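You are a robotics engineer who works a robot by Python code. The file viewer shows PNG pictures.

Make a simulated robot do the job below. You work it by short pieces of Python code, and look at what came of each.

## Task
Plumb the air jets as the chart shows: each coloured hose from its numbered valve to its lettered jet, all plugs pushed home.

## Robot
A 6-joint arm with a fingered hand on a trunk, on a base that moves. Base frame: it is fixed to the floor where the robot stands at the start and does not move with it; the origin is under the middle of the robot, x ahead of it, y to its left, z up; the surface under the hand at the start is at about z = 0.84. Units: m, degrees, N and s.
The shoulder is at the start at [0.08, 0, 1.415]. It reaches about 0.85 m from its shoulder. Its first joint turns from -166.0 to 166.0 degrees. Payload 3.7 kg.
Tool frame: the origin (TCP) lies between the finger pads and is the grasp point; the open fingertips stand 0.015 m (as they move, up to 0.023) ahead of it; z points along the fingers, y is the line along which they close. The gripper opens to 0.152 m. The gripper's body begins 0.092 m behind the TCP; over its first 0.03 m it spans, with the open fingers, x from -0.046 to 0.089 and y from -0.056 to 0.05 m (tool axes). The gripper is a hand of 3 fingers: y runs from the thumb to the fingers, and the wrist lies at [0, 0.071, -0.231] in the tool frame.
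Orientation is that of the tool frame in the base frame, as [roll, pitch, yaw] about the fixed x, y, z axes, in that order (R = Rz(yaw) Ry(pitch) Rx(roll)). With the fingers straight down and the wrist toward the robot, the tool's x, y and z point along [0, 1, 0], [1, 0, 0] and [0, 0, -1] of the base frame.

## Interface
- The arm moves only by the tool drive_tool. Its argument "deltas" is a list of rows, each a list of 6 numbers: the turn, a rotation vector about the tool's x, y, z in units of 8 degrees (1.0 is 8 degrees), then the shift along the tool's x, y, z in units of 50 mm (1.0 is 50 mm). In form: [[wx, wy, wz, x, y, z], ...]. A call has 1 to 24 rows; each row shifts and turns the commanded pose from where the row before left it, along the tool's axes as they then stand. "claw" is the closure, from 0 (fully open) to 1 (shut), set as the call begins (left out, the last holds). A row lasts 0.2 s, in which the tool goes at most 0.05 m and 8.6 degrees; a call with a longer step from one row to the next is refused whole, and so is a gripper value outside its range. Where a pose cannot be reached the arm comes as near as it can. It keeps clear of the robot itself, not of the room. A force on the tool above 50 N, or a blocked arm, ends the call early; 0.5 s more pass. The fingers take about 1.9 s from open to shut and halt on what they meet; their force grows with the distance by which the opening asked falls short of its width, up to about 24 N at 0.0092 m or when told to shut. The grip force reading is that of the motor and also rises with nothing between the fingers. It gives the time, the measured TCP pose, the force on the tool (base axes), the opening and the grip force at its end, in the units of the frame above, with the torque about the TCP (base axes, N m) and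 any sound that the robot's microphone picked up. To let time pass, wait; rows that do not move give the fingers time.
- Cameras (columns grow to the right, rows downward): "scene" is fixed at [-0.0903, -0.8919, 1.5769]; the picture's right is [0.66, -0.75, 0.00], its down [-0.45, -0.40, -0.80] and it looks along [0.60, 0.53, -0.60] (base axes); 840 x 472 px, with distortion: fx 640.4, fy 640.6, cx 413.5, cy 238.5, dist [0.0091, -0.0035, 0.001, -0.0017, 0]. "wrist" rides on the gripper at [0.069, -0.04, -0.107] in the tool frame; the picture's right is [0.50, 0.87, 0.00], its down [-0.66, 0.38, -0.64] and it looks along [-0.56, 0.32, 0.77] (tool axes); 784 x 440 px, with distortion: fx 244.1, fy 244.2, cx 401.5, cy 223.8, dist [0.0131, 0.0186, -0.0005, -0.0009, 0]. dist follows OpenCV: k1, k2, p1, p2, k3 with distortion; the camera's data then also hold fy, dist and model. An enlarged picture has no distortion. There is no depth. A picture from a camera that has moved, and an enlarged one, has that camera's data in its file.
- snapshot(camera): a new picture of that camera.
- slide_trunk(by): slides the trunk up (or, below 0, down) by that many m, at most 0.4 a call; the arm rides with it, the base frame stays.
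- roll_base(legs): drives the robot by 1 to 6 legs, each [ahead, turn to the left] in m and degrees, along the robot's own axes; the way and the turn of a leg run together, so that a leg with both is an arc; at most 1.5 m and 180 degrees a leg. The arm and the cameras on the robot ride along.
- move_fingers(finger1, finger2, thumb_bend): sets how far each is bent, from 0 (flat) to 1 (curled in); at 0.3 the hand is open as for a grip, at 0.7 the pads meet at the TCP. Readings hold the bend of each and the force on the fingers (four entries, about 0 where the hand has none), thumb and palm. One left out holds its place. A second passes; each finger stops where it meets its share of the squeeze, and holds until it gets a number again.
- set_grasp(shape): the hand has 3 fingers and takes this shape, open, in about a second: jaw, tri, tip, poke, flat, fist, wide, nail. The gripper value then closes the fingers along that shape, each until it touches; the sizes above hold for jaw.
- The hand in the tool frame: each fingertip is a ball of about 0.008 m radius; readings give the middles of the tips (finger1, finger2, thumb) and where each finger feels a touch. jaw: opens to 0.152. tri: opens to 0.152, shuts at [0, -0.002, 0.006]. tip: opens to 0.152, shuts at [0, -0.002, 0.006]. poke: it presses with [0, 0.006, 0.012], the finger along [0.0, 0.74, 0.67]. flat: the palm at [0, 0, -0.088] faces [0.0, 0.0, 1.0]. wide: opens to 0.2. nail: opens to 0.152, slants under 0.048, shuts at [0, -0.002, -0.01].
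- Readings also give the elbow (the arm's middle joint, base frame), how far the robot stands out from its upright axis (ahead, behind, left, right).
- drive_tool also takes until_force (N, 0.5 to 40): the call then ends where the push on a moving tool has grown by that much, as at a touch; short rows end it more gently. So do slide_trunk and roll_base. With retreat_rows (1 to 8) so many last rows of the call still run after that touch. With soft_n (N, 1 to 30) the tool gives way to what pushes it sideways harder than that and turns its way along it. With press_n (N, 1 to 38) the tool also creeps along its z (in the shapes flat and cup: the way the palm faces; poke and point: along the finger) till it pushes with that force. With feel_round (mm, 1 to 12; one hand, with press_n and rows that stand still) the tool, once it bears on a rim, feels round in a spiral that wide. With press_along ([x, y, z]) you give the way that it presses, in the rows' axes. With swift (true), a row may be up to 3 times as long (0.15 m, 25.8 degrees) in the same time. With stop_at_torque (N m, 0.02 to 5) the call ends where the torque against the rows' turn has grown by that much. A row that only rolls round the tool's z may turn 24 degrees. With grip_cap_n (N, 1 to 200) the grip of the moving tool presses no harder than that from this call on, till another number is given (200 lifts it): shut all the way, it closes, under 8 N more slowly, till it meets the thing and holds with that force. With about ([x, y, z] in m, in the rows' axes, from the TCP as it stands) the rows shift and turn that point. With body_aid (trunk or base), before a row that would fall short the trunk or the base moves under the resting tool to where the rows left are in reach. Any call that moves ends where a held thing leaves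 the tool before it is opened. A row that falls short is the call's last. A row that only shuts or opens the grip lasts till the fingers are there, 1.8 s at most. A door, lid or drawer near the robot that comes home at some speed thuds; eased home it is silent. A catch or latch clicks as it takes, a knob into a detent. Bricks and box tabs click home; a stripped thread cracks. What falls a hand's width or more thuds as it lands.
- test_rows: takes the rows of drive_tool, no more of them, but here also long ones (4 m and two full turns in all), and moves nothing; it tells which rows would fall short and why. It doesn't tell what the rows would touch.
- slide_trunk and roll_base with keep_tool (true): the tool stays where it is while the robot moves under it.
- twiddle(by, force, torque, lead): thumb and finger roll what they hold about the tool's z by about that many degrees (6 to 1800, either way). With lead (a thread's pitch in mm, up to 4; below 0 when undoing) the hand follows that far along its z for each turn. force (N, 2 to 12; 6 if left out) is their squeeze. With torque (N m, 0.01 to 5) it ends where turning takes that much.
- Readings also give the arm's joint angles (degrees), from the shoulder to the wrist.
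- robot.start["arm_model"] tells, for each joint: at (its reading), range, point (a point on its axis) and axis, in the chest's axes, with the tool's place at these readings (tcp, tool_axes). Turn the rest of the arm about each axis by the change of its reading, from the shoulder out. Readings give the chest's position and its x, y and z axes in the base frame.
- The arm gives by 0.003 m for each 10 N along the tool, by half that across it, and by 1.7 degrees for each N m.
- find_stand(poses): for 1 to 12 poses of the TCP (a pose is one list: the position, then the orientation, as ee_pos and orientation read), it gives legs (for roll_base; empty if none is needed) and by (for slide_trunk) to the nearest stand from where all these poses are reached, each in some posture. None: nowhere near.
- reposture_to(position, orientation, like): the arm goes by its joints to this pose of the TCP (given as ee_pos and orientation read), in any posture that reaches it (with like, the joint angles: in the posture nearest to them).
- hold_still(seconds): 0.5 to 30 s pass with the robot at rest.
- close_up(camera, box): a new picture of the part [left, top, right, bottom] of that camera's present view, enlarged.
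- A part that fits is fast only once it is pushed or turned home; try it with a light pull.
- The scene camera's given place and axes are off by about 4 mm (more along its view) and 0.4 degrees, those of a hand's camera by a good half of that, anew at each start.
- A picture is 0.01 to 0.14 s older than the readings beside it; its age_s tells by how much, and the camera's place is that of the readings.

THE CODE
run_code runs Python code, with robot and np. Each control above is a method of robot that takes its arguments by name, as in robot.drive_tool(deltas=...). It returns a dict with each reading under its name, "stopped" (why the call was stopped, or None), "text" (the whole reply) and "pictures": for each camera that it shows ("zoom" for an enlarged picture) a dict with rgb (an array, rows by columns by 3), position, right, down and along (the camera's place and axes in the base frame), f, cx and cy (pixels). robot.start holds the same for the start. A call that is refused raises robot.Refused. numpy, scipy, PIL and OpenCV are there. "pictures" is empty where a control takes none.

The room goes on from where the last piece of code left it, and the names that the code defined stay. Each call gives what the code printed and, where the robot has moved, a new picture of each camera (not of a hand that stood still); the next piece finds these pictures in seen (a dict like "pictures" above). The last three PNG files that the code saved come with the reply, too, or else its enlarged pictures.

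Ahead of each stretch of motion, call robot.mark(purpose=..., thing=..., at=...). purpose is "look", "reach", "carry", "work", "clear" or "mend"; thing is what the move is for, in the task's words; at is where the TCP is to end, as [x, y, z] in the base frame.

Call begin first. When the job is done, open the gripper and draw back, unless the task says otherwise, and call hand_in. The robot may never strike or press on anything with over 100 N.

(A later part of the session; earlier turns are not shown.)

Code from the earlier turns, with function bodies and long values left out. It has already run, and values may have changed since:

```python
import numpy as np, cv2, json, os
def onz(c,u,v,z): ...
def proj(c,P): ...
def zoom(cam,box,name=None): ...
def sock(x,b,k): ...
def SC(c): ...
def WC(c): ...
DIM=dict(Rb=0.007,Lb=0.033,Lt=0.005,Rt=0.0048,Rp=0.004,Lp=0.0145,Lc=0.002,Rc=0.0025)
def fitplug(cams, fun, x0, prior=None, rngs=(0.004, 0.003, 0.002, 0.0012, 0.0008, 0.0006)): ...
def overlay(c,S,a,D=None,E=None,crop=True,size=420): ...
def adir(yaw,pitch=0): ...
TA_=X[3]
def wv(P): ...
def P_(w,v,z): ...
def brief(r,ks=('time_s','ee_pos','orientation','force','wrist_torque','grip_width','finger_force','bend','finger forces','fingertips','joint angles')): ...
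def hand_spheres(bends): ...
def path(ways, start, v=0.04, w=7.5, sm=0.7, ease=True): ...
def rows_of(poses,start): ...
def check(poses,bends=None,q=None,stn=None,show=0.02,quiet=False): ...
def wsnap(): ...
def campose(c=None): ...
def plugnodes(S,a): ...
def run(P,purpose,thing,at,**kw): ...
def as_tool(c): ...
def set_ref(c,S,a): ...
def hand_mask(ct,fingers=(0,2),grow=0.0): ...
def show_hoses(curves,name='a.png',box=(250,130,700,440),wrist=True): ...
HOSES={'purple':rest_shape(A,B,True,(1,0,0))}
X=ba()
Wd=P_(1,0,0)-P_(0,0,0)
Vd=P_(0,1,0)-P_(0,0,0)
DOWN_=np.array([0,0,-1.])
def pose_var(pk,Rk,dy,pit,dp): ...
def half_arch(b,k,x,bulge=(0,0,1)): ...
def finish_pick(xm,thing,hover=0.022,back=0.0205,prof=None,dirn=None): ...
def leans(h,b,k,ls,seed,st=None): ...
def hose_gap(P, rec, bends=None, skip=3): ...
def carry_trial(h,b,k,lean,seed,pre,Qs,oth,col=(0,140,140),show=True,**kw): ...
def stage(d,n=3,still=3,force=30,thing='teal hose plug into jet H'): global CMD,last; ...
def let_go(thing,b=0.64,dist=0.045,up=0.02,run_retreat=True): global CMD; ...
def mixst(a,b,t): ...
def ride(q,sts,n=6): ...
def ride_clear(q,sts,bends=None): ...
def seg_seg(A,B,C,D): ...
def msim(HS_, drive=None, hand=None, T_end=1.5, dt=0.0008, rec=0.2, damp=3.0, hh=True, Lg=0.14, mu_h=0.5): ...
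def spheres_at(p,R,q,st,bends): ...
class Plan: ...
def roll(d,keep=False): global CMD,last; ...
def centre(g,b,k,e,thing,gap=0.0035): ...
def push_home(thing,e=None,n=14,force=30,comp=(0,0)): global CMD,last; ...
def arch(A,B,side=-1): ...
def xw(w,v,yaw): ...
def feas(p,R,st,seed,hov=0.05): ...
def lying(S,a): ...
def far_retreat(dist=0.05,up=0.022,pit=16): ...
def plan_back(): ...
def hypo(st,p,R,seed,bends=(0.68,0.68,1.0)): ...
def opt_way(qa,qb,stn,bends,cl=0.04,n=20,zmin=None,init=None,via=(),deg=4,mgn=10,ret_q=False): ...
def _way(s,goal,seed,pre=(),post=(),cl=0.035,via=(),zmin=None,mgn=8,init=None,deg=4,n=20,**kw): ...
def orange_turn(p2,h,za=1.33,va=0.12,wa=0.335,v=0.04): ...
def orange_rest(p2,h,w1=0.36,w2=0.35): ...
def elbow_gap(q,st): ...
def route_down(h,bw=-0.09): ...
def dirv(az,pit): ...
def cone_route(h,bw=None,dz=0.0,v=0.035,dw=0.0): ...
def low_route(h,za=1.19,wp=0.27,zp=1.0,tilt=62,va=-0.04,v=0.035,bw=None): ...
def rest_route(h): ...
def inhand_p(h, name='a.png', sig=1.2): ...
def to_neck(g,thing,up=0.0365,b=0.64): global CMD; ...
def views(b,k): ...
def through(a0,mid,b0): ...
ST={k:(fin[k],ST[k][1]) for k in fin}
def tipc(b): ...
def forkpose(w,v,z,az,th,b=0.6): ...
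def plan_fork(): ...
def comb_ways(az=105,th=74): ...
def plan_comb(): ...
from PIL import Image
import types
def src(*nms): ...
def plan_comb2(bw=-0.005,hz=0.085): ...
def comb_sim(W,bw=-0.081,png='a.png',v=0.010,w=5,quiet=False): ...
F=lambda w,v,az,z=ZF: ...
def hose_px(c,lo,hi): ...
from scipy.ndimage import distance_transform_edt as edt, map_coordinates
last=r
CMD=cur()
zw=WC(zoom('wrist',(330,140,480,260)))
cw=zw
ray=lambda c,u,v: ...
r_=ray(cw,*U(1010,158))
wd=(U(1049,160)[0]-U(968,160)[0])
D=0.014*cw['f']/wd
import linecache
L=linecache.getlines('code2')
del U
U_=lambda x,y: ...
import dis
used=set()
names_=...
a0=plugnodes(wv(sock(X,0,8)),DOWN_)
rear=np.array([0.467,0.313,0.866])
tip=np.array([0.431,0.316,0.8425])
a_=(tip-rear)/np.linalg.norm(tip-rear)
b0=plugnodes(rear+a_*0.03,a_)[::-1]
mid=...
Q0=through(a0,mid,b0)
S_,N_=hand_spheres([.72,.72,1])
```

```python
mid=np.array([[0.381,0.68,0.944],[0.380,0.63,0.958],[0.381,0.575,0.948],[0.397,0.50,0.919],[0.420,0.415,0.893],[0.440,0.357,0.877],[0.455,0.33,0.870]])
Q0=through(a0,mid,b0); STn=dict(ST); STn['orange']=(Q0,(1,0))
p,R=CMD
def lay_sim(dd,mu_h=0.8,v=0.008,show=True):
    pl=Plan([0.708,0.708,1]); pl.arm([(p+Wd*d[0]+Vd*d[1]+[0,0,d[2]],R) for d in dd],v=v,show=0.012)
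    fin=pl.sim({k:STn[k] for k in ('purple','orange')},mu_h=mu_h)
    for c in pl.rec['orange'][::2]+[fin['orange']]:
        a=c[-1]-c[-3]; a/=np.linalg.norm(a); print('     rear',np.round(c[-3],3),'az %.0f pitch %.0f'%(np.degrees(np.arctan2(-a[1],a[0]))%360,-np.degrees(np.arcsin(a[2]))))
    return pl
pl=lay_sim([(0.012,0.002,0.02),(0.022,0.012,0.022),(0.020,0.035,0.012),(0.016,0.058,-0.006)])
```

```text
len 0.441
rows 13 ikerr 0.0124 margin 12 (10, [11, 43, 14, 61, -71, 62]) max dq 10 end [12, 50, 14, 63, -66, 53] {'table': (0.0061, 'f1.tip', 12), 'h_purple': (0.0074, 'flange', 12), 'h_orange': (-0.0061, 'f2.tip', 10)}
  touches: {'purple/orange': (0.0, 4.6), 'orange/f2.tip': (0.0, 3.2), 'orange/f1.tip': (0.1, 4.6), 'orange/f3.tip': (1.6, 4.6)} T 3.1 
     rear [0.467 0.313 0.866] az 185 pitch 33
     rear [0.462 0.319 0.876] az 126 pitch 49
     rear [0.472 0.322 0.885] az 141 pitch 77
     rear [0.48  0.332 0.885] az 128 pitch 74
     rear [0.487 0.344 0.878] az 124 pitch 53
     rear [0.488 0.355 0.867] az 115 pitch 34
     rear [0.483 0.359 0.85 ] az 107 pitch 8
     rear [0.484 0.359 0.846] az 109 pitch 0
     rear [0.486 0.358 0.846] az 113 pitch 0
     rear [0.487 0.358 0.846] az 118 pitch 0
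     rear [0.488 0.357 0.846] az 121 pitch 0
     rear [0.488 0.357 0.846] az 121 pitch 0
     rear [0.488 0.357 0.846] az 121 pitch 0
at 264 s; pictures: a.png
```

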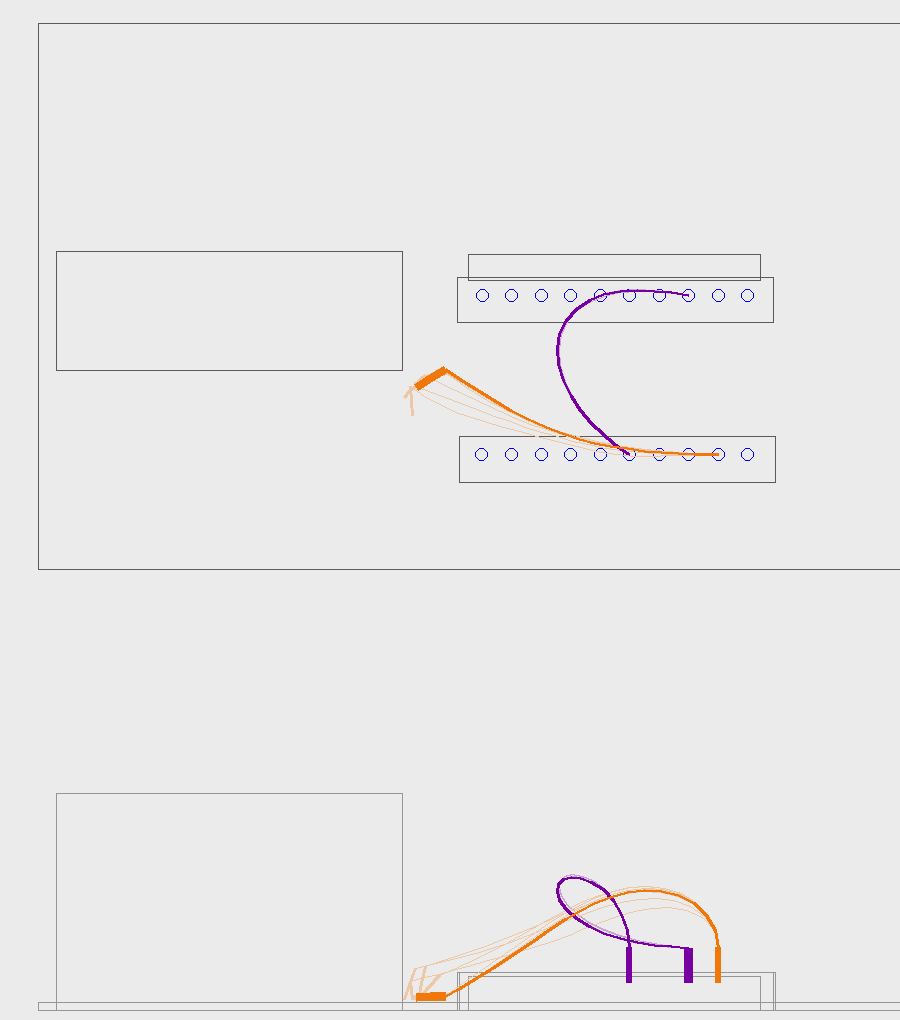

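```python
def lay_sim(dd,mu_h=0.8,v=0.008,show=True):
    pl=Plan([0.708,0.708,1]); pl.arm([pose_var(p,R,d[3],0,Wd*d[0]+Vd*d[1]+[0,0,d[2]]) for d in dd],v=v,show=0.012)
    fin=pl.sim({k:STn[k] for k in ('purple','orange')},mu_h=mu_h)
    for c in (pl.rec['orange'][:-6:2] if show else [])+[fin['orange']]:
        a=c[-1]-c[-3]; a/=np.linalg.norm(a); print('     rear',np.round(c[-3],3),'az %.0f pitch %.0f'%(np.degrees(np.arctan2(-a[1],a[0]))%360,-np.degrees(np.arcsin(a[2]))))
    return pl
DD=[(0.010,0.001,0.02,3),(0.022,0.004,0.028,6),(0.018,0.016,0.022,9),(0.009,0.034,0.011,10),(0.002,0.052,-0.006,10)]
for mu in (0.4,1.0): pl=lay_sim(DD,mu_h=mu)
```

```text
rows 14 ikerr 0.1532 margin 12 (9, [9, 47, 14, 58, -75, 57]) max dq 17 end [12, 44, 14, 56, -78, 57] {'table': (0.0061, 'f1.tip', 13), 'jets': (0.0058, 'f2.0', 13), 'h_purple': (0.0096, 'flange', 13), 'h_orange': (-0.0091, 'f1.tip', 12)}
  touches: {'purple/orange': (0.0, 4.8), 'orange/f2.tip': (0.0, 1.7), 'orange/f1.tip': (0.1, 1.4), 'orange/f2.1': (1.7, 4.8), 'orange/f2.0': (2.4, 4.4)} T 3.3 
     rear [0.467 0.313 0.866] az 185 pitch 33
     rear [0.461 0.318 0.876] az 125 pitch 50
     rear [0.47  0.319 0.888] az 74 pitch 82
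     rear [0.477 0.324 0.89 ] az 81 pitch 85
     rear [0.471 0.332 0.886] az 37 pitch 82
     rear [0.453 0.332 0.88 ] az 10 pitch 58
     rear [0.442 0.343 0.859] az 23 pitch 21
     rear [0.443 0.347 0.848] az 27 pitch 3
     rear [0.443 0.345 0.846] az 22 pitch 0
     rear [0.441 0.342 0.847] az 13 pitch 1
rows 14 ikerr 0.1532 margin 12 (9, [9, 47, 14, 58, -75, 57]) max dq 17 end [12, 44, 14, 56, -78, 57] {'table': (0.0061, 'f1.tip', 13), 'jets': (0.0058, 'f2.0', 13), 'h_purple': (0.0096, 'flange', 13), 'h_orange': (-0.0091, 'f1.tip', 12)}
  touches: {'purple/orange': (0.0, 4.8), 'orange/f2.tip': (0.0, 1.7), 'orange/f1.tip': (0.1, 1.4), 'orange/f2.1': (1.6, 4.8), 'orange/f2.0': (2.4, 3.6)} T 3.3 
     rear [0.467 0.313 0.866] az 185 pitch 33
     rear [0.461 0.318 0.876] az 125 pitch 50
     rear [0.47  0.319 0.888] az 75 pitch 82
     rear [0.478 0.324 0.89 ] az 82 pitch 85
     rear [0.471 0.33  0.886] az 13 pitch 83
     rear [0.455 0.33  0.88 ] az 2 pitch 60
     rear [0.443 0.341 0.858] az 19 pitch 19
     rear [0.444 0.345 0.847] az 24 pitch 3
     rear [0.443 0.344 0.846] az 20 pitch 0
     rear [0.443 0.341 0.846] az 13 pitch 0
at 264 s; pictures: a.png
```

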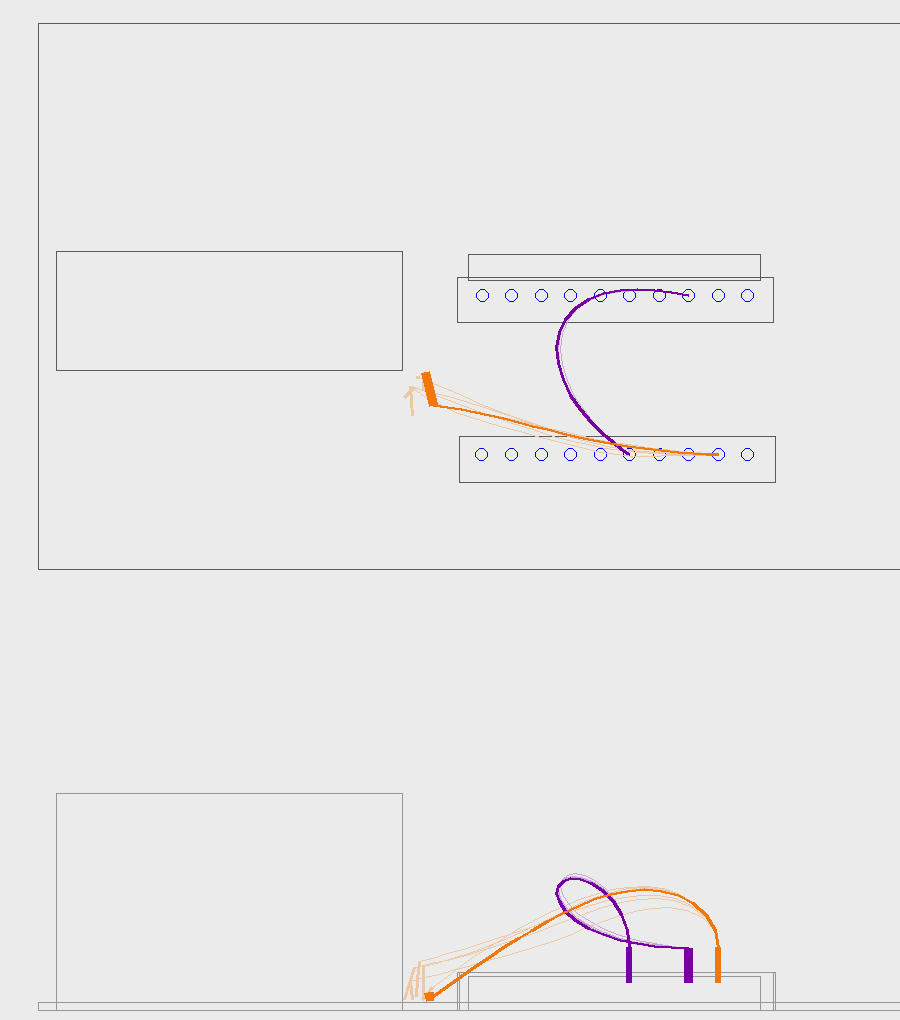

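```python
for DD in ([(0.010,0.001,0.02,-2),(0.022,0.004,0.026,-4),(0.019,0.016,0.021,-6),(0.012,0.034,0.011,-7),(0.006,0.052,-0.006,-7)],
           [(0.010,0.001,0.02,-2),(0.020,0.004,0.026,-4),(0.019,0.018,0.021,-6),(0.015,0.036,0.011,-7),(0.010,0.054,-0.006,-7)]):
  for mu in (0.4,1.0): pl=lay_sim(DD,mu_h=mu,show=mu==1)
```

```text
rows 14 ikerr 0.0000 margin 37 (13, [12, 30, 39, 60, -72, 76]) max dq 2 end [12, 30, 39, 60, -72, 76] {'table': (0.0061, 'f1.tip', 13), 'jets': (0.0051, 'f2.0', 13), 'h_orange': (-0.0077, 'f1.tip', 11)}
  touches: {'purple/orange': (0.0, 4.8), 'orange/f2.tip': (0.0, 1.8), 'orange/f1.tip': (0.1, 1.4), 'orange/f3.tip': (1.8, 1.8), 'orange/f2.1': (1.8, 4.8)} T 3.3 
     rear [0.447 0.344 0.849] az 21 pitch 8
rows 14 ikerr 0.0000 margin 37 (13, [12, 30, 39, 60, -72, 76]) max dq 2 end [12, 30, 39, 60, -72, 76] {'table': (0.0061, 'f1.tip', 13), 'jets': (0.0051, 'f2.0', 13), 'h_orange': (-0.0077, 'f1.tip', 11)}
  touches: {'purple/orange': (0.0, 4.8), 'orange/f2.tip': (0.0, 1.8), 'orange/f1.tip': (0.1, 1.4), 'orange/f2.1': (1.8, 4.8)} T 3.3 
     rear [0.467 0.313 0.866] az 185 pitch 33
     rear [0.461 0.318 0.876] az 125 pitch 49
     rear [0.471 0.319 0.887] az 98 pitch 84
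     rear [0.479 0.325 0.889] az 96 pitch 86
     rear [0.472 0.33  0.886] az 354 pitch 80
     rear [0.456 0.328 0.879] az 354 pitch 57
     rear [0.447 0.335 0.863] az 8 pitch 27
     rear [0.45  0.345 0.849] az 21 pitch 8
     rear [0.449 0.344 0.849] az 20 pitch 8
     rear [0.449 0.342 0.849] az 12 pitch 7
rows 14 ikerr 0.0000 margin 34 (13, [12, 32, 36, 60, -71, 75]) max dq 2 end [12, 32, 36, 60, -71, 75] {'table': (0.0061, 'f1.tip', 13), 'jets': (0.0077, 'f2.0', 13), 'h_orange': (-0.0072, 'f1.tip', 11)}
  touches: {'purple/orange': (0.0, 4.8), 'orange/f2.tip': (0.0, 1.8), 'orange/f1.tip': (0.1, 1.4), 'orange/f2.1': (1.8, 4.8)} T 3.3 
     rear [0.444 0.341 0.849] az 17 pitch 8
rows 14 ikerr 0.0000 margin 34 (13, [12, 32, 36, 60, -71, 75]) max dq 2 end [12, 32, 36, 60, -71, 75] {'table': (0.0061, 'f1.tip', 13), 'jets': (0.0077, 'f2.0', 13), 'h_orange': (-0.0072, 'f1.tip', 11)}
  touches: {'purple/orange': (0.0, 4.8), 'orange/f2.tip': (0.0, 1.8), 'orange/f1.tip': (0.1, 1.4), 'orange/f2.1': (1.8, 4.8)} T 3.3 
     rear [0.467 0.313 0.866] az 185 pitch 33
     rear [0.461 0.318 0.876] az 125 pitch 49
     rear [0.47  0.319 0.887] az 100 pitch 84
     rear [0.478 0.326 0.889] az 104 pitch 88
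     rear [0.472 0.33  0.886] az 355 pitch 80
     rear [0.46  0.328 0.881] az 353 pitch 62
     rear [0.444 0.331 0.867] az 1 pitch 33
     rear [0.447 0.342 0.849] az 16 pitch 8
     rear [0.447 0.34  0.849] az 14 pitch 8
     rear [0.447 0.34  0.849] az 13 pitch 8
at 264 s; pictures: a.png
```

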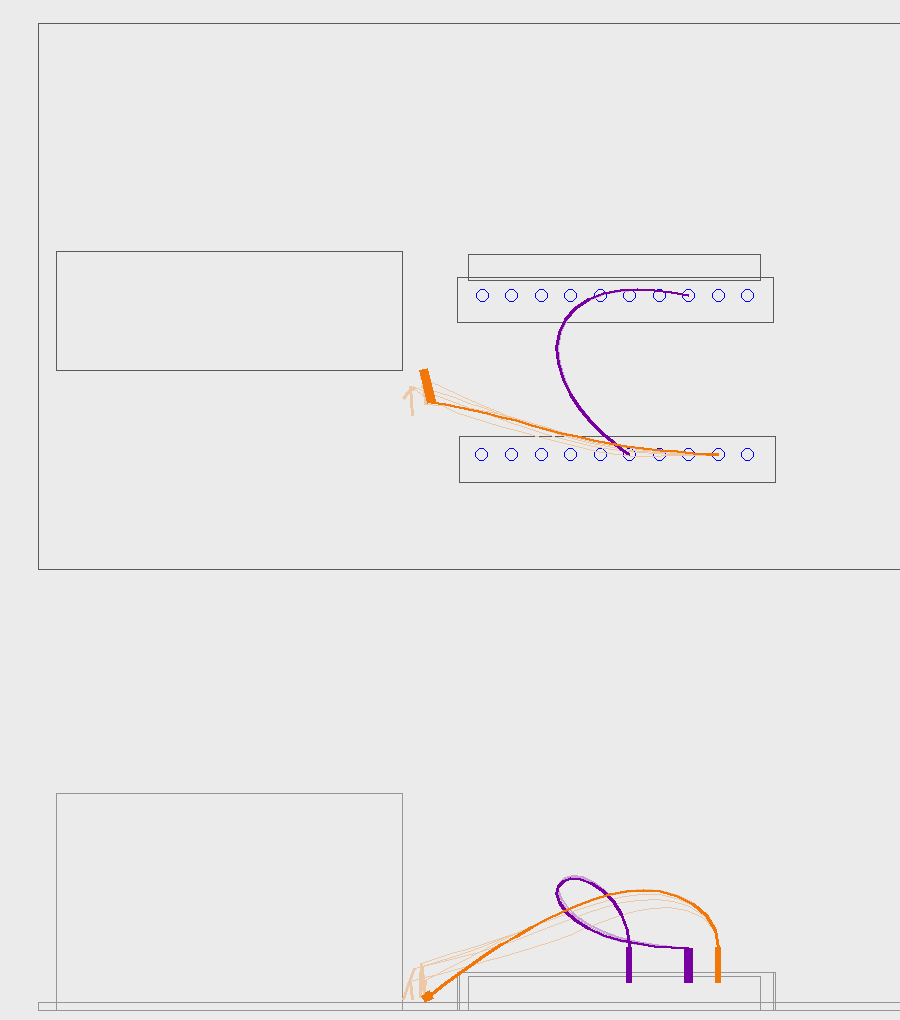

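```python
import io, contextlib
def quiet(f,*a,**k):
    b=io.StringIO()
    with contextlib.redirect_stdout(b): r=f(*a,**k)
    return r,b.getvalue()
def az_of(c): a=c[-1]-c[-3]; return np.degrees(np.arctan2(-a[1],a[0]))%360
for up in (0.016,0.019,0.022):
  for w1,w2 in ((0.014,0.006),(0.02,0.008),(0.02,0.014)):
    DD=[(w1*0.6,0.002,up*0.85,-2),(w1,0.012,up,-4),((w1+w2)/2,0.034,up*0.75,-6),(w2,0.055,-0.005,-7)]; o=[]
    for mu in (0.3,0.7,1.2):
        pl,txt=quiet(lay_sim,DD,mu_h=mu,show=False); c=pl.rec['orange'][-8]; o.append((round(az_of(c)),round(az_of(pl.fin['orange'])),np.round(pl.fin['orange'][-3,:2],3).tolist()))
    print(up,w1,w2,o)
```

```text
0.016 0.014 0.006 [(115, 116, [0.478, 0.351]), (113, 113, [0.477, 0.35]), (112, 111, [0.476, 0.35])]
0.016 0.02 0.008 [(119, 123, [0.484, 0.351]), (112, 114, [0.48, 0.352]), (112, 113, [0.479, 0.352])]
0.016 0.02 0.014 [(117, 118, [0.484, 0.352]), (114, 115, [0.483, 0.352]), (112, 112, [0.482, 0.352])]
0.019 0.014 0.006 [(121, 125, [0.483, 0.352]), (121, 124, [0.482, 0.351]), (115, 115, [0.478, 0.353])]
0.019 0.02 0.008 [(115, 119, [0.484, 0.356]), (115, 118, [0.484, 0.356]), (116, 116, [0.483, 0.355])]
0.019 0.02 0.014 [(121, 127, [0.489, 0.353]), (118, 118, [0.486, 0.355]), (115, 117, [0.485, 0.355])]
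0.022 0.014 0.006 [(110, 117, [0.48, 0.359]), (117, 120, [0.482, 0.355]), (117, 119, [0.482, 0.354])]
0.022 0.02 0.008 [(103, 110, [0.481, 0.359]), (110, 114, [0.483, 0.356]), (111, 113, [0.483, 0.356])]
0.022 0.02 0.014 [(116, 122, [0.489, 0.357]), (116, 118, [0.488, 0.356]), (115, 116, [0.486, 0.356])]
at 264 s; pictures: a.png
```

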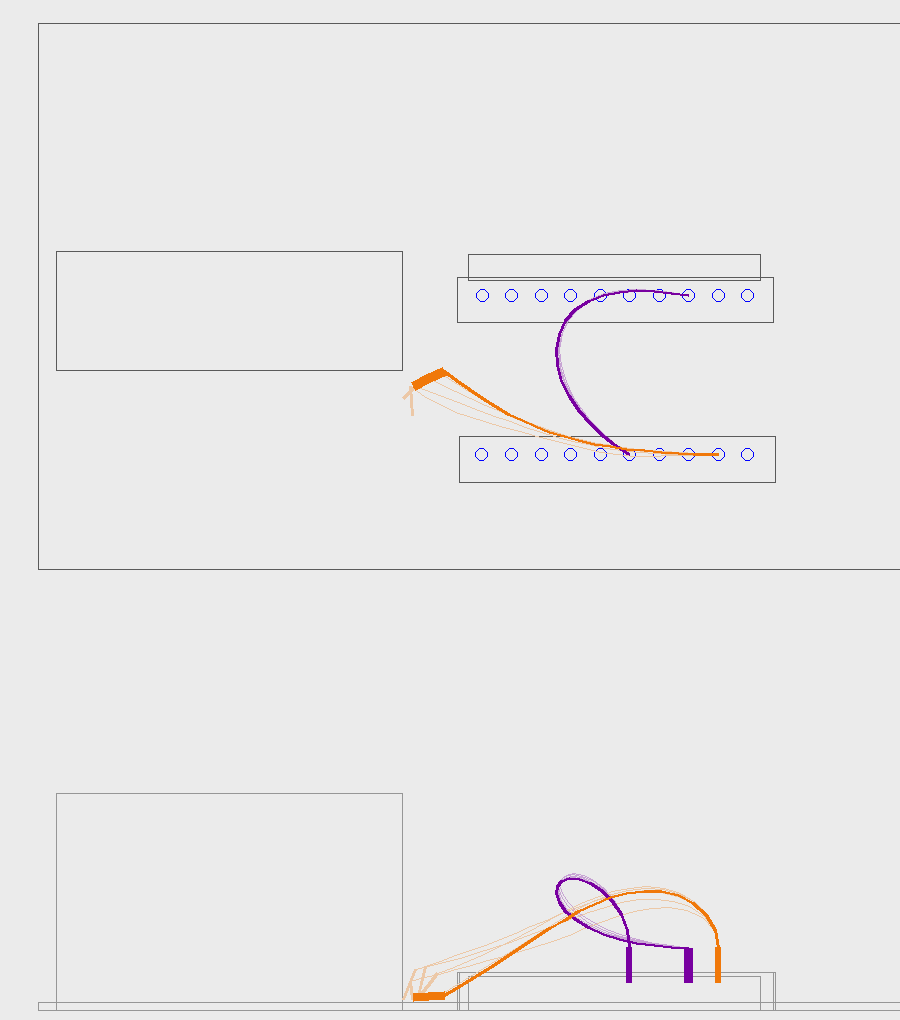

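```python
DD=[(0.012,0.002,0.017,-2),(0.023,0.012,0.021,-4)]
P=path([pose_var(p,R,d[3],0,Wd*d[0]+Vd*d[1]+[0,0,d[2]]) for d in DD],CMD,v=0.008); check(P,show=0.015)
run(P,'mend','orange hose, loose plug',P[-1][0])
zs=SC(zoom('scene',(335,235,445,310))); zw=WC(zoom('wrist',(300,110,540,320)))
Image.fromarray(np.vstack([zs['rgb'][:,:784],zw['rgb']])).save('a.png')
```

```text
rows 6 ikerr 0.0000 margin 41 (0, [5, 29, 43, 59, -73, 79]) max dq 1 end [6, 31, 43, 58, -73, 83] {'h_orange': (0.0101, 'f1.1', 0)}
  err mm [0.7 1.  1.1] deg [ 0.27 -0.16 -0.2 ]
stopped: None | time_s 265.4 | ee_pos [0.5102, -0.2872, 0.8835] | force [-0.1, -0.4, -0.3] | wrist_torque [-0.01, 0.0, 0.0] | bend [0.72, 0.71, 1.0] | finger forces [0.0, 0.0, 0.0, 0.0, 0.0, 0.0] | joint angles [6.5, 30.7, 0.0, 43.7, 58.7, -72.7, 82.7] | chest position [-0.045, -0.4125, 1.464]
   extra: {"joints allow a turn about the tool's z of": [60.0, -20.0]}
at 265 s; pictures: scene, wrist, a.png
```

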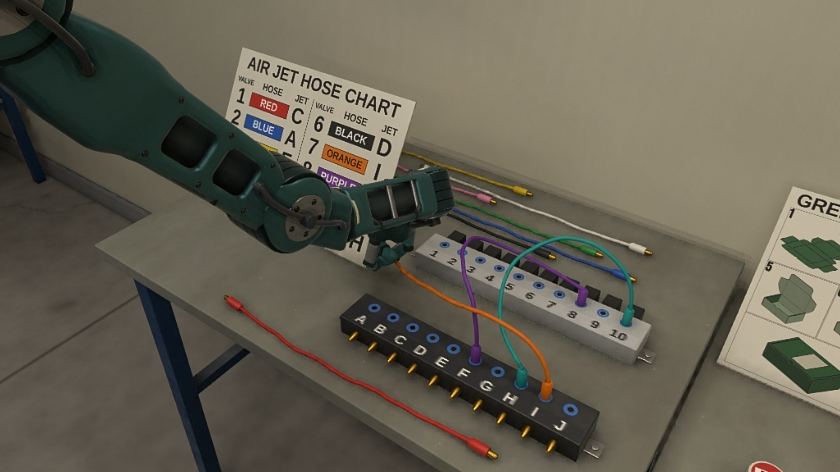

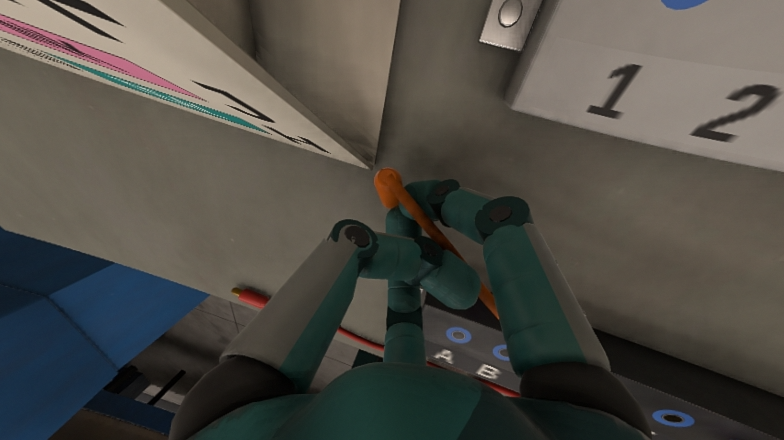

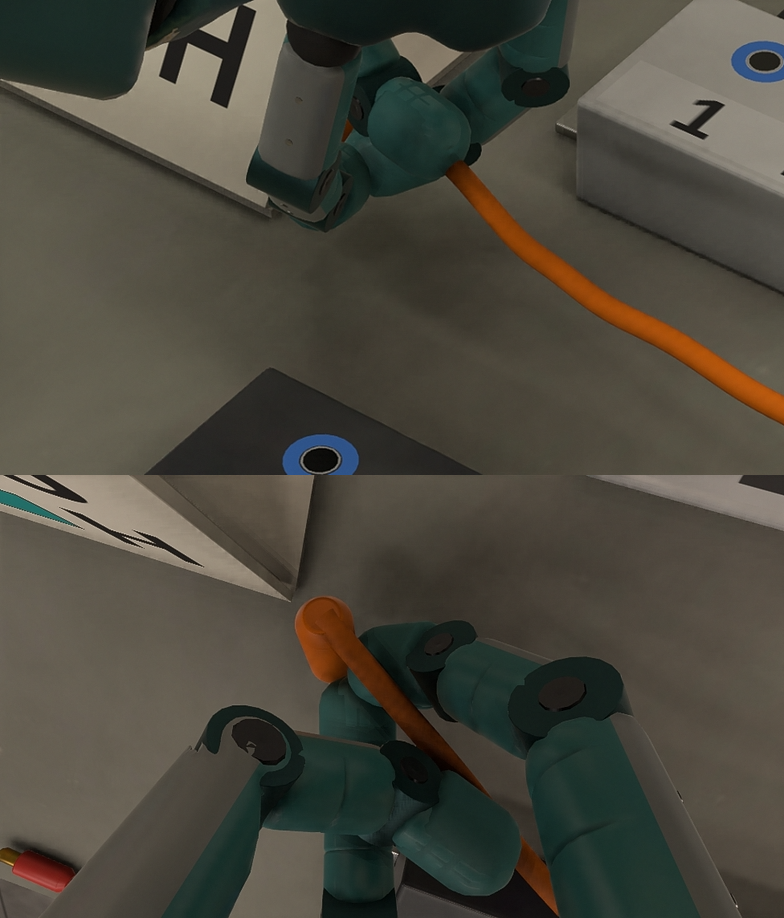

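```python
cw=zw; cw['mask']=hand_mask(as_tool(cw)); pc,Rc=campose(); print('tips',[wv(pc+Rc@np.array(t)) for t in last['fingertips']])
o,d_=ray(cw,325,139); rear=o+d_*0.1262; print(wv(rear))
f_=lambda y:(y[:3]+adir(y[3],y[4])*0.03,adir(y[3],y[4]),DIM)
best=None
for pit in (25,40):
    y=np.r_[rear,TA_+np.radians(182),np.radians(pit)*np.sign(-adir(0,0.1)[2])]
    for rngs in ((0.004,0.003),(0.002,0.0012,0.0008,0.0006)):
        set_ref(cw,y[:3]+adir(y[3],y[4])*0.02,adir(y[3],y[4])); y,info=fitplug([cw],f_,y,prior=lambda y:np.r_[(y[:3]-rear)/0.003],rngs=rngs)
    print(wv(y[:3]),np.degrees(y[3]-TA_),np.degrees(y[4]),'tip',wv(y[:3]+adir(y[3],y[4])*0.043),info['n'],info['med'])
Image.fromarray(overlay(cw,*f_(y),E=info['E'][0],size=443)).save('a.png')
```

```text
tips [array([0.4809, 0.34  , 0.8796]), array([0.4688, 0.337 , 0.8791]), array([0.4632, 0.3735, 0.9157])]
[0.4944 0.325  0.8867]
[0.4947 0.3253 0.8899] 182.84537316913173 -44.50044648799958 tip [0.464  0.3268 0.8598] [47] 0.041434697724573866
[0.4946 0.3253 0.8899] 182.80909015976198 -44.49460751079077 tip [0.464  0.3268 0.8597] [46] 0.038248592274087605
at 266 s; pictures: a.png
```

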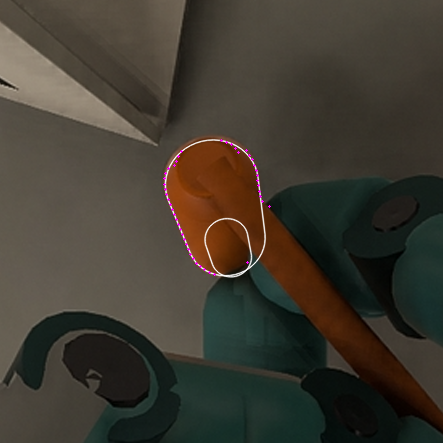

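```python
p,R=CMD
DD=[(0.014,0.003,-0.012,-3),(0.015,0.008,-0.021,-4),(0.007,0.026,-0.022,-4),(-0.005,0.038,-0.024,-3),(-0.013,0.045,-0.0265,-2)]
W=[pose_var(p,R,d[3],0,Wd*d[0]+Vd*d[1]+[0,0,d[2]]) for d in DD]
P=path(W,CMD,v=0.008,sm=0.5); check(P,bends=[0.71,0.71,1],show=0.015); check(P[-1:],bends=[0.65,0.65,1],show=0.015)
print(robot.test_rows(deltas=rows_of(P,CMD))['text'])
```

```text
rows 11 ikerr 0.0000 margin 21 (4, [8, 39, 23, 63, -64, 72]) max dq 6 end [12, 33, 34, 60, -72, 74] {'table': (0.0068, 'f1.tip', 10), 'jets': (0.0083, 'f2.0', 10), 'h_purple': (0.0144, 'flange', 10), 'h_orange': (-0.0089, 'f2.tip', 7)}
rows 1 ikerr 0.0000 margin 32 (0, [12, 33, 34, 60, -72, 74]) max dq 10 end [12, 33, 34, 60, -72, 74] {'table': (0.0006, 'f1.tip', 0), 'jets': (0.0031, 'f2.1', 0), 'h_purple': (0.0144, 'flange', 0), 'h_orange': (-0.0024, 'f3.tip', 0)}
every row is in reach
fingertips at the last pose, as now bent (base frame): [[0.506, -0.338, 0.853], [0.495, -0.336, 0.853], [0.491, -0.373, 0.89]]
at 266 s; pictures: scene, wrist
```

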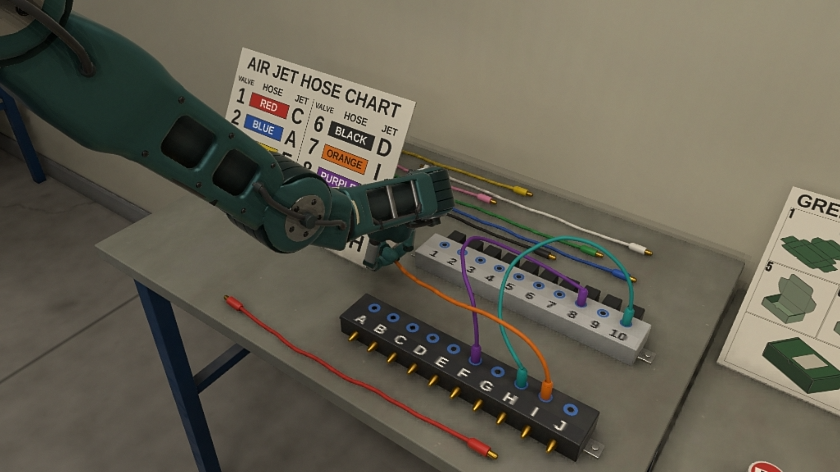

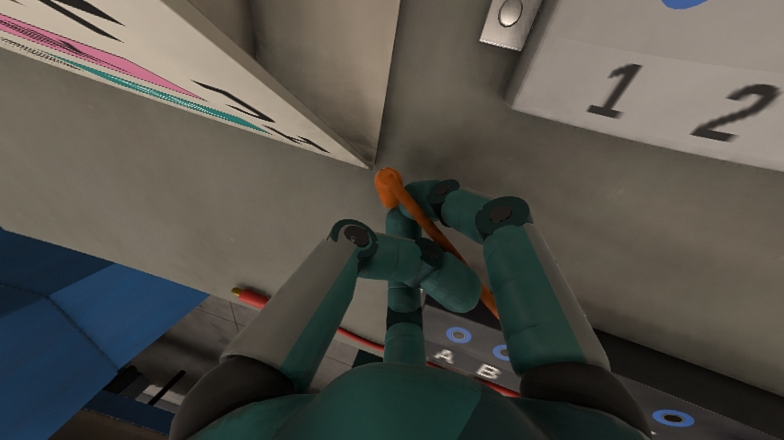

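```python
DD=[(0.014,0.003,-0.012,-3),(0.015,0.008,-0.021,-4),(0.007,0.026,-0.022,-4),(-0.004,0.038,-0.023,-3),(-0.011,0.044,-0.0235,-2)]
W=[pose_var(p,R,d[3],0,Wd*d[0]+Vd*d[1]+[0,0,d[2]]) for d in DD]
P=path(W,CMD,v=0.008,sm=0.5); run(P,'mend','orange hose, loose plug',P[-1][0],until_force=5)
zs=SC(zoom('scene',(335,235,445,310))); zw=WC(zoom('wrist',(260,110,500,320)))
Image.fromarray(np.vstack([zs['rgb'][:,:784],zw['rgb']])).save('a.png')
```

```text
err mm [ 1.6 -0.5  1.9] deg [ 0.32  0.02 -0.3 ]
stopped: None | time_s 269.0 | ee_pos [0.5049, -0.3336, 0.8608] | force [-0.4, 0.8, 1.0] | wrist_torque [0.01, 0.02, 0.01] | bend [0.72, 0.71, 1.0] | finger forces [0.0, 0.1, 0.0, 0.0, 0.0, 0.0] | joint angles [12.2, 32.5, 0.0, 34.6, 60.0, -72.0, 74.4] | chest position [-0.0449, -0.4127, 1.464]
   extra: {"joints allow a turn about the tool's z of": [70.0, -10.0]}
at 269 s; pictures: scene, wrist, a.png
```

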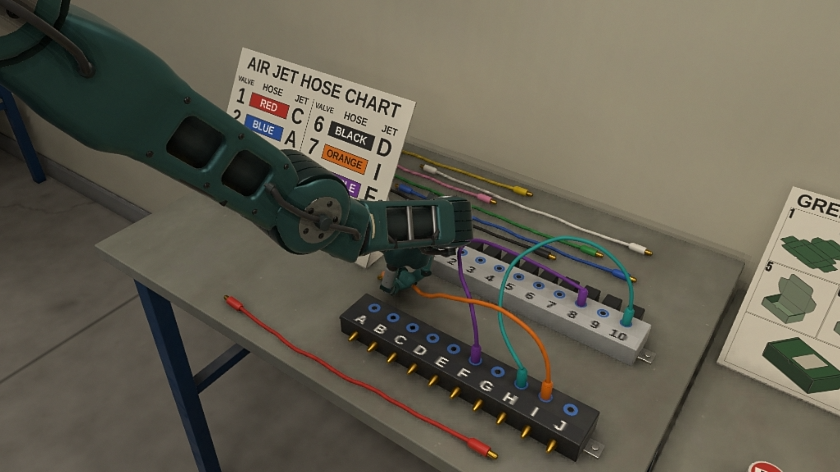

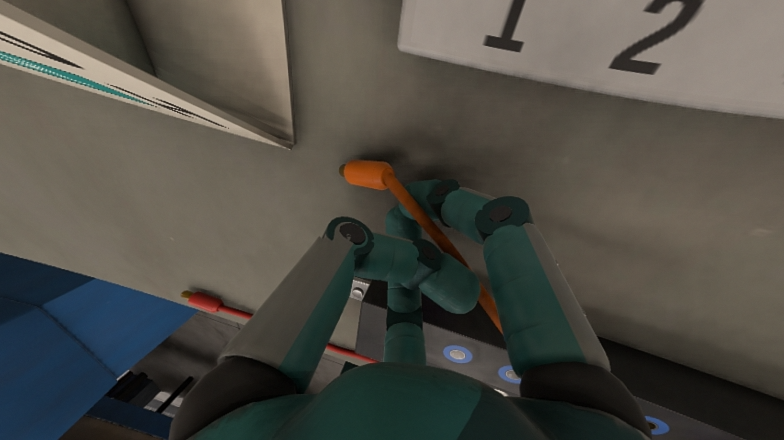

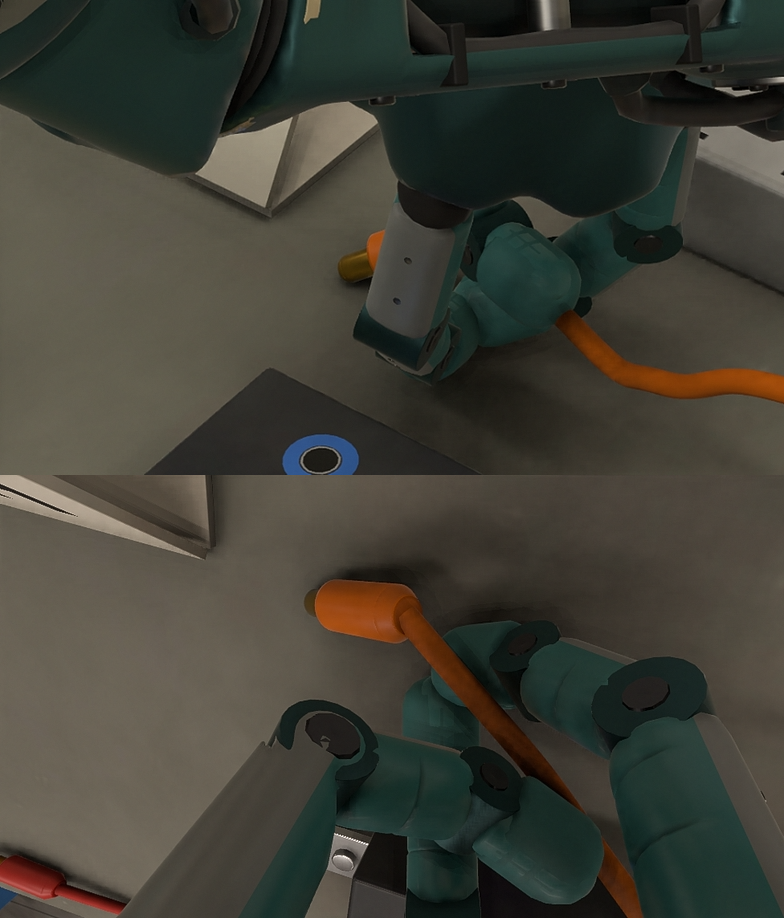

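```python
cw=zw; cw['mask']=hand_mask(as_tool(cw)); pc,Rc=campose(); print('tips',[wv(pc+Rc@np.array(t)) for t in last['fingertips']])
tipP=onz(zs,342,272,0.8425); print('tip by scene',wv(tipP),'by wrist',wv(onz(cw,308,127,0.8425)))
o,d_=ray(cw,412,140); rear=o+d_*0.124; print(wv(rear))
y=np.r_[rear,TA_+np.radians(110),np.radians(-35)]
for rngs in ((0.004,0.003),(0.002,0.0012,0.0008,0.0006)):
    set_ref(cw,y[:3]+adir(y[3],y[4])*0.03,adir(y[3],y[4])); y,info=fitplug([cw],f_,y,prior=lambda y:np.r_[(y[:3]-rear)/0.005,((y[:3]+adir(y[3],y[4])*0.043)[2]-0.8415)/0.0005],rngs=rngs)
print(wv(y[:3]),np.degrees(y[3]-TA_),np.degrees(y[4]),'tip',wv(y[:3]+adir(y[3],y[4])*0.043),info['n'],info['med'])
Image.fromarray(overlay(cw,*f_(y),E=info['E'][0],size=443)).save('a.png')
```

```text
tips [array([0.4713, 0.385 , 0.8555]), array([0.4593, 0.3815, 0.8551]), array([0.453 , 0.4169, 0.8936])]
tip by scene [0.4724 0.3367 0.8425] by wrist [0.4717 0.3355 0.8425]
[0.4863 0.3716 0.8643]
[0.4872 0.3706 0.8669] 113.9817744218342 -32.90772491370414 tip [0.4725 0.3376 0.8435] [77] 0.05521047443712662
at 269 s; pictures: a.png
```

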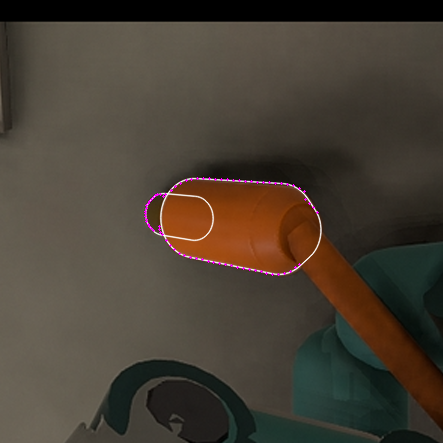

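```python
p,R=CMD
for dw_,dv_,dz,dy in ((-0.008,0,0,0),(-0.012,0,0.004,0),(-0.014,0,0.008,0),(-0.012,0,0.004,6),(-0.012,-0.008,0.004,6),(-0.014,-0.008,0.006,8)):
    pq=pose_var(p,R,dy,0,Wd*dw_+Vd*dv_+[0,0,dz]); print((dw_,dv_,dz,dy))
    check([pq],bends=[0.71,0.71,1],show=0.012); check([pq],bends=[0.65,0.66,1],show=0.012)
```

```text
(-0.008, 0, 0, 0)
rows 1 ikerr 0.0000 margin 38 (0, [12, 30, 40, 59, -74, 77]) max dq 6 end [12, 30, 40, 59, -74, 77] {'table': (0.0098, 'f1.tip', 0), 'jets': (0.0064, 'f2.1', 0), 'h_orange': (-0.0038, 'f3.tip', 0)}
rows 1 ikerr 0.0000 margin 38 (0, [12, 30, 40, 59, -74, 77]) max dq 6 end [12, 30, 40, 59, -74, 77] {'table': (0.0036, 'f1.tip', 0), 'jets': (0.0015, 'f2.1', 0), 'h_orange': (-0.0038, 'f3.tip', 0)}
(-0.012, 0, 0.004, 0)
rows 1 ikerr 0.0000 margin 40 (0, [13, 28, 44, 58, -75, 79]) max dq 10 end [13, 28, 44, 58, -75, 79] {'jets': (0.0057, 'f2.1', 0), 'h_orange': (-0.0086, 'f1.tip', 0)}
rows 1 ikerr 0.0000 margin 40 (0, [13, 28, 44, 58, -75, 79]) max dq 10 end [13, 28, 44, 58, -75, 79] {'table': (0.0076, 'f1.tip', 0), 'jets': (0.0019, 'f2.1', 0), 'h_orange': (-0.0014, 'f3.tip', 0)}
(-0.014, 0, 0.008, 0)
rows 1 ikerr 0.0000 margin 39 (0, [13, 27, 47, 58, -76, 80]) max dq 13 end [13, 27, 47, 58, -76, 80] {'jets': (0.0077, 'f2.1', 0), 'h_orange': (-0.0106, 'f1.tip', 0)}
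rows 1 ikerr 0.0000 margin 39 (0, [13, 27, 47, 58, -76, 80]) max dq 13 end [13, 27, 47, 58, -76, 80] {'table': (0.0116, 'f1.tip', 0), 'jets': (0.0017, 'f2.1', 0), 'h_orange': (-0.0016, 'f1.tip', 0)}
(-0.012, 0, 0.004, 6)
rows 1 ikerr 0.0000 margin 35 (0, [13, 32, 37, 58, -78, 73]) max dq 6 end [13, 32, 37, 58, -78, 73] {'jets': (0.0064, 'f2.1', 0), 'h_orange': (-0.0089, 'f1.tip', 0)}
rows 1 ikerr 0.0000 margin 35 (0, [13, 32, 37, 58, -78, 73]) max dq 6 end [13, 32, 37, 58, -78, 73] {'table': (0.0076, 'f1.tip', 0), 'jets': (0.0026, 'f2.1', 0), 'h_orange': (-0.0015, 'f3.tip', 0)}
(-0.012, -0.008, 0.004, 6)
rows 1 ikerr 0.0000 margin 36 (0, [12, 31, 38, 58, -77, 74]) max dq 5 end [12, 31, 38, 58, -77, 74] {'jets': (0.0064, 'f2.1', 0), 'h_orange': (-0.0095, 'f1.tip', 0)}
rows 1 ikerr 0.0000 margin 36 (0, [12, 31, 38, 58, -77, 74]) max dq 5 end [12, 31, 38, 58, -77, 74] {'table': (0.0076, 'f1.tip', 0), 'jets': (0.0026, 'f2.1', 0), 'h_orange': (-0.0029, 'f1.tip', 0)}
(-0.014, -0.008, 0.006, 8)
rows 1 ikerr 0.0000 margin 35 (0, [12, 32, 37, 57, -79, 73]) max dq 7 end [12, 32, 37, 57, -79, 73] {'jets': (0.0069, 'f2.1', 0), 'h_orange': (-0.0089, 'f1.tip', 0)}
rows 1 ikerr 0.0000 margin 35 (0, [12, 32, 37, 57, -79, 73]) max dq 7 end [12, 32, 37, 57, -79, 73] {'table': (0.0096, 'f1.tip', 0), 'jets': (0.0017, 'f2.1', 0), 'h_orange': (-0.005, 'f1.tip', 0)}
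at 269 s; pictures: none, as the robot has not moved
```

```python
pq=pose_var(p,R,4,0,Wd*-0.0125+Vd*-0.003+[0,0,0.002]); P=path([pq],CMD,v=0.006,sm=0.5); run(P,'mend','orange hose, loose plug',pq[0],until_force=5)
r=robot.move_fingers(finger1=0.64,finger2=0.67); last=r; brief(r,('time_s','ee_pos','force','bend','finger forces','fingertips'))
zs=SC(zoom('scene',(335,235,445,310))); zw=WC(zoom('wrist',(260,110,500,320)))
Image.fromarray(np.vstack([zs['rgb'][:,:784],zw['rgb']])).save('a.png')
```

```text
err mm [-1.4  1.1  0.2] deg [ 0.3  -0.05 -0.  ]
stopped: None | time_s 270.3 | ee_pos [0.4887, -0.3302, 0.8611] | force [-0.3, 0.3, -1.0] | wrist_torque [-0.01, -0.04, -0.03] | bend [0.72, 0.71, 1.0] | finger forces [0.0, 0.0, 0.1, 0.1, 0.0, 0.1] | joint angles [12.2, 30.2, 0.0, 39.4, 58.4, -76.4, 74.5] | chest position [-0.0452, -0.4125, 1.464]
   extra: {"joints allow a turn about the tool's z of": [70.0, -10.0]}
stopped: None | time_s 271.5 | ee_pos [0.489, -0.3303, 0.8613] | force [0.3, 0.2, -0.4] | bend [0.64, 0.67, 0.99] | finger forces [0.0, 0.0, 0.0, 0.0, 0.0, 0.1] | fingertips [[0.017, 0.0096, 0.0063], [-0.0122, 0.0066, 0.0055], [-0.0001, 0.0288, -0.0396]]
   extra: {'mean force': [0.21, -0.06, 0.02]}
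at 272 s; pictures: scene, wrist, a.png
```

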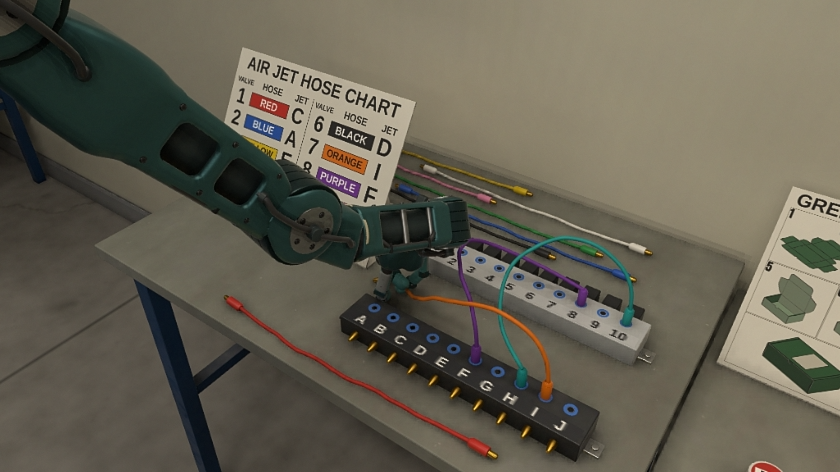

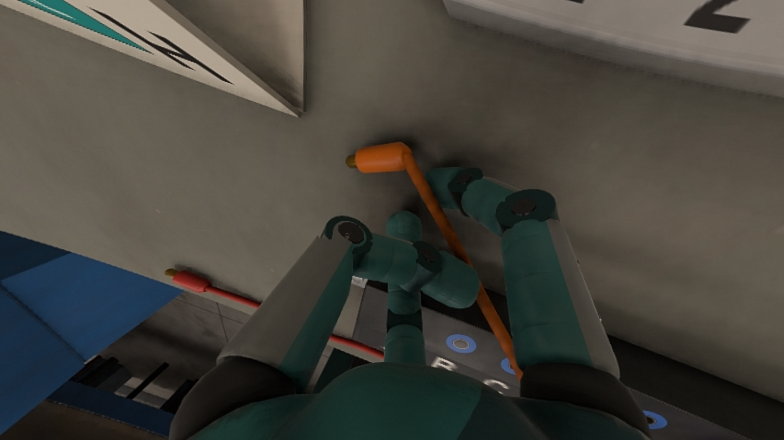

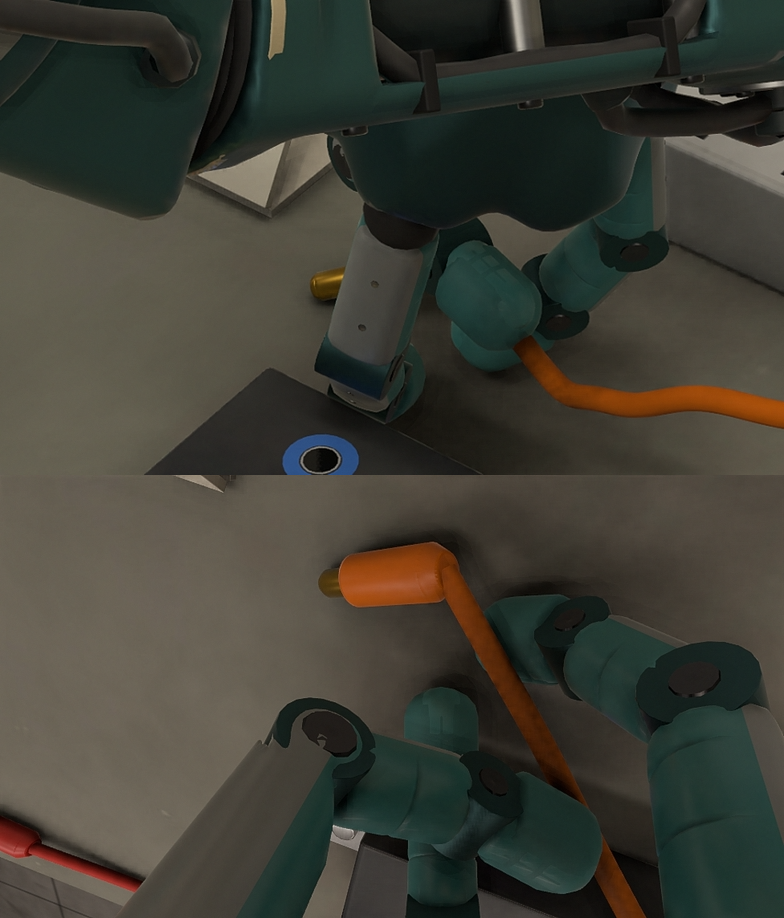

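```python
cw=zw; cw['mask']=hand_mask(as_tool(cw)); pc,Rc=campose(); print('tips',[wv(pc+Rc@np.array(t)) for t in last['fingertips']])
print('tip by scene',wv(onz(zs,314,286,0.8425)),'by wrist',wv(onz(cw,322,108,0.8425)))
o,d_=ray(cw,452,95); rear=o+d_*0.124; print(wv(rear))
y=np.r_[rear,TA_+np.radians(125),np.radians(-25)]
for rngs in ((0.004,0.003),(0.002,0.0012,0.0008,0.0006)):
    set_ref(cw,y[:3]+adir(y[3],y[4])*0.03,adir(y[3],y[4])); y,info=fitplug([cw],f_,y,prior=lambda y:np.r_[(y[:3]-rear)/0.005,((y[:3]+adir(y[3],y[4])*0.043)[2]-0.8425)/0.0005],rngs=rngs)
print(wv(y[:3]),np.degrees(y[3]-TA_),np.degrees(y[4]),'tip',wv(y[:3]+adir(y[3],y[4])*0.043),info['n'],info['med'])
Image.fromarray(overlay(cw,*f_(y),E=info['E'][0],size=443)).save('a.png')
z2=SC(zoom('scene',(370,240,570,370))); w2=WC(wsnap())
ms=hose_px(z2,(5,170,60),(18,255,255)); mw=hose_px(w2,(4,170,50),(18,255,255)); ds=edt(ms)-edt(~ms); dw=edt(mw)-edt(~mw)
for v_ in (0.39,0.40,0.41,0.42,0.43,0.44,0.46,0.5):
    G=np.array([P_(w_,v_,z_) for w_ in np.arange(0.36,0.48,0.0007) for z_ in np.arange(0.843,0.96,0.0007)])
    a=proj(z2,G); b=proj(w2,G); sc=np.minimum(map_coordinates(ds,a.T[::-1],order=1,cval=-99),20)+np.minimum(map_coordinates(dw,b.T[::-1],order=1,cval=-99),20)*1.5
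    i=sc.argmax(); print(v_,np.round(wv(G[i]),4),round(sc[i],1))
Image.fromarray(z2['rgb']).save('b.png')
```

```text
tips [array([0.4649, 0.3885, 0.8532]), array([0.4375, 0.3779, 0.8549]), array([0.44  , 0.4138, 0.8921])]
tip by scene [0.4632 0.3341 0.8425] by wrist [0.4589 0.3335 0.8425]
[0.4815 0.3715 0.8612]
[0.4812 0.3704 0.8618] 120.81379703693821 -21.47925611496537 tip [0.4607 0.3361 0.8461] [83] 0.06859766751599819
0.39 [0.458  0.39   0.8563] -28.4
0.4 [0.4517 0.4    0.8633] -19.5
0.41 [0.4503 0.41   0.8668] -13.9
0.42 [0.4433 0.42   0.8759] -0.8
0.43 [0.4335 0.43   0.8878] 13.5
0.44 [0.4258 0.44   0.8934] 15.8
0.46 [0.4139 0.46   0.9046] -4.6
0.5 [0.36  0.5   0.843] -61.1
at 272 s; pictures: a.png, b.png
```

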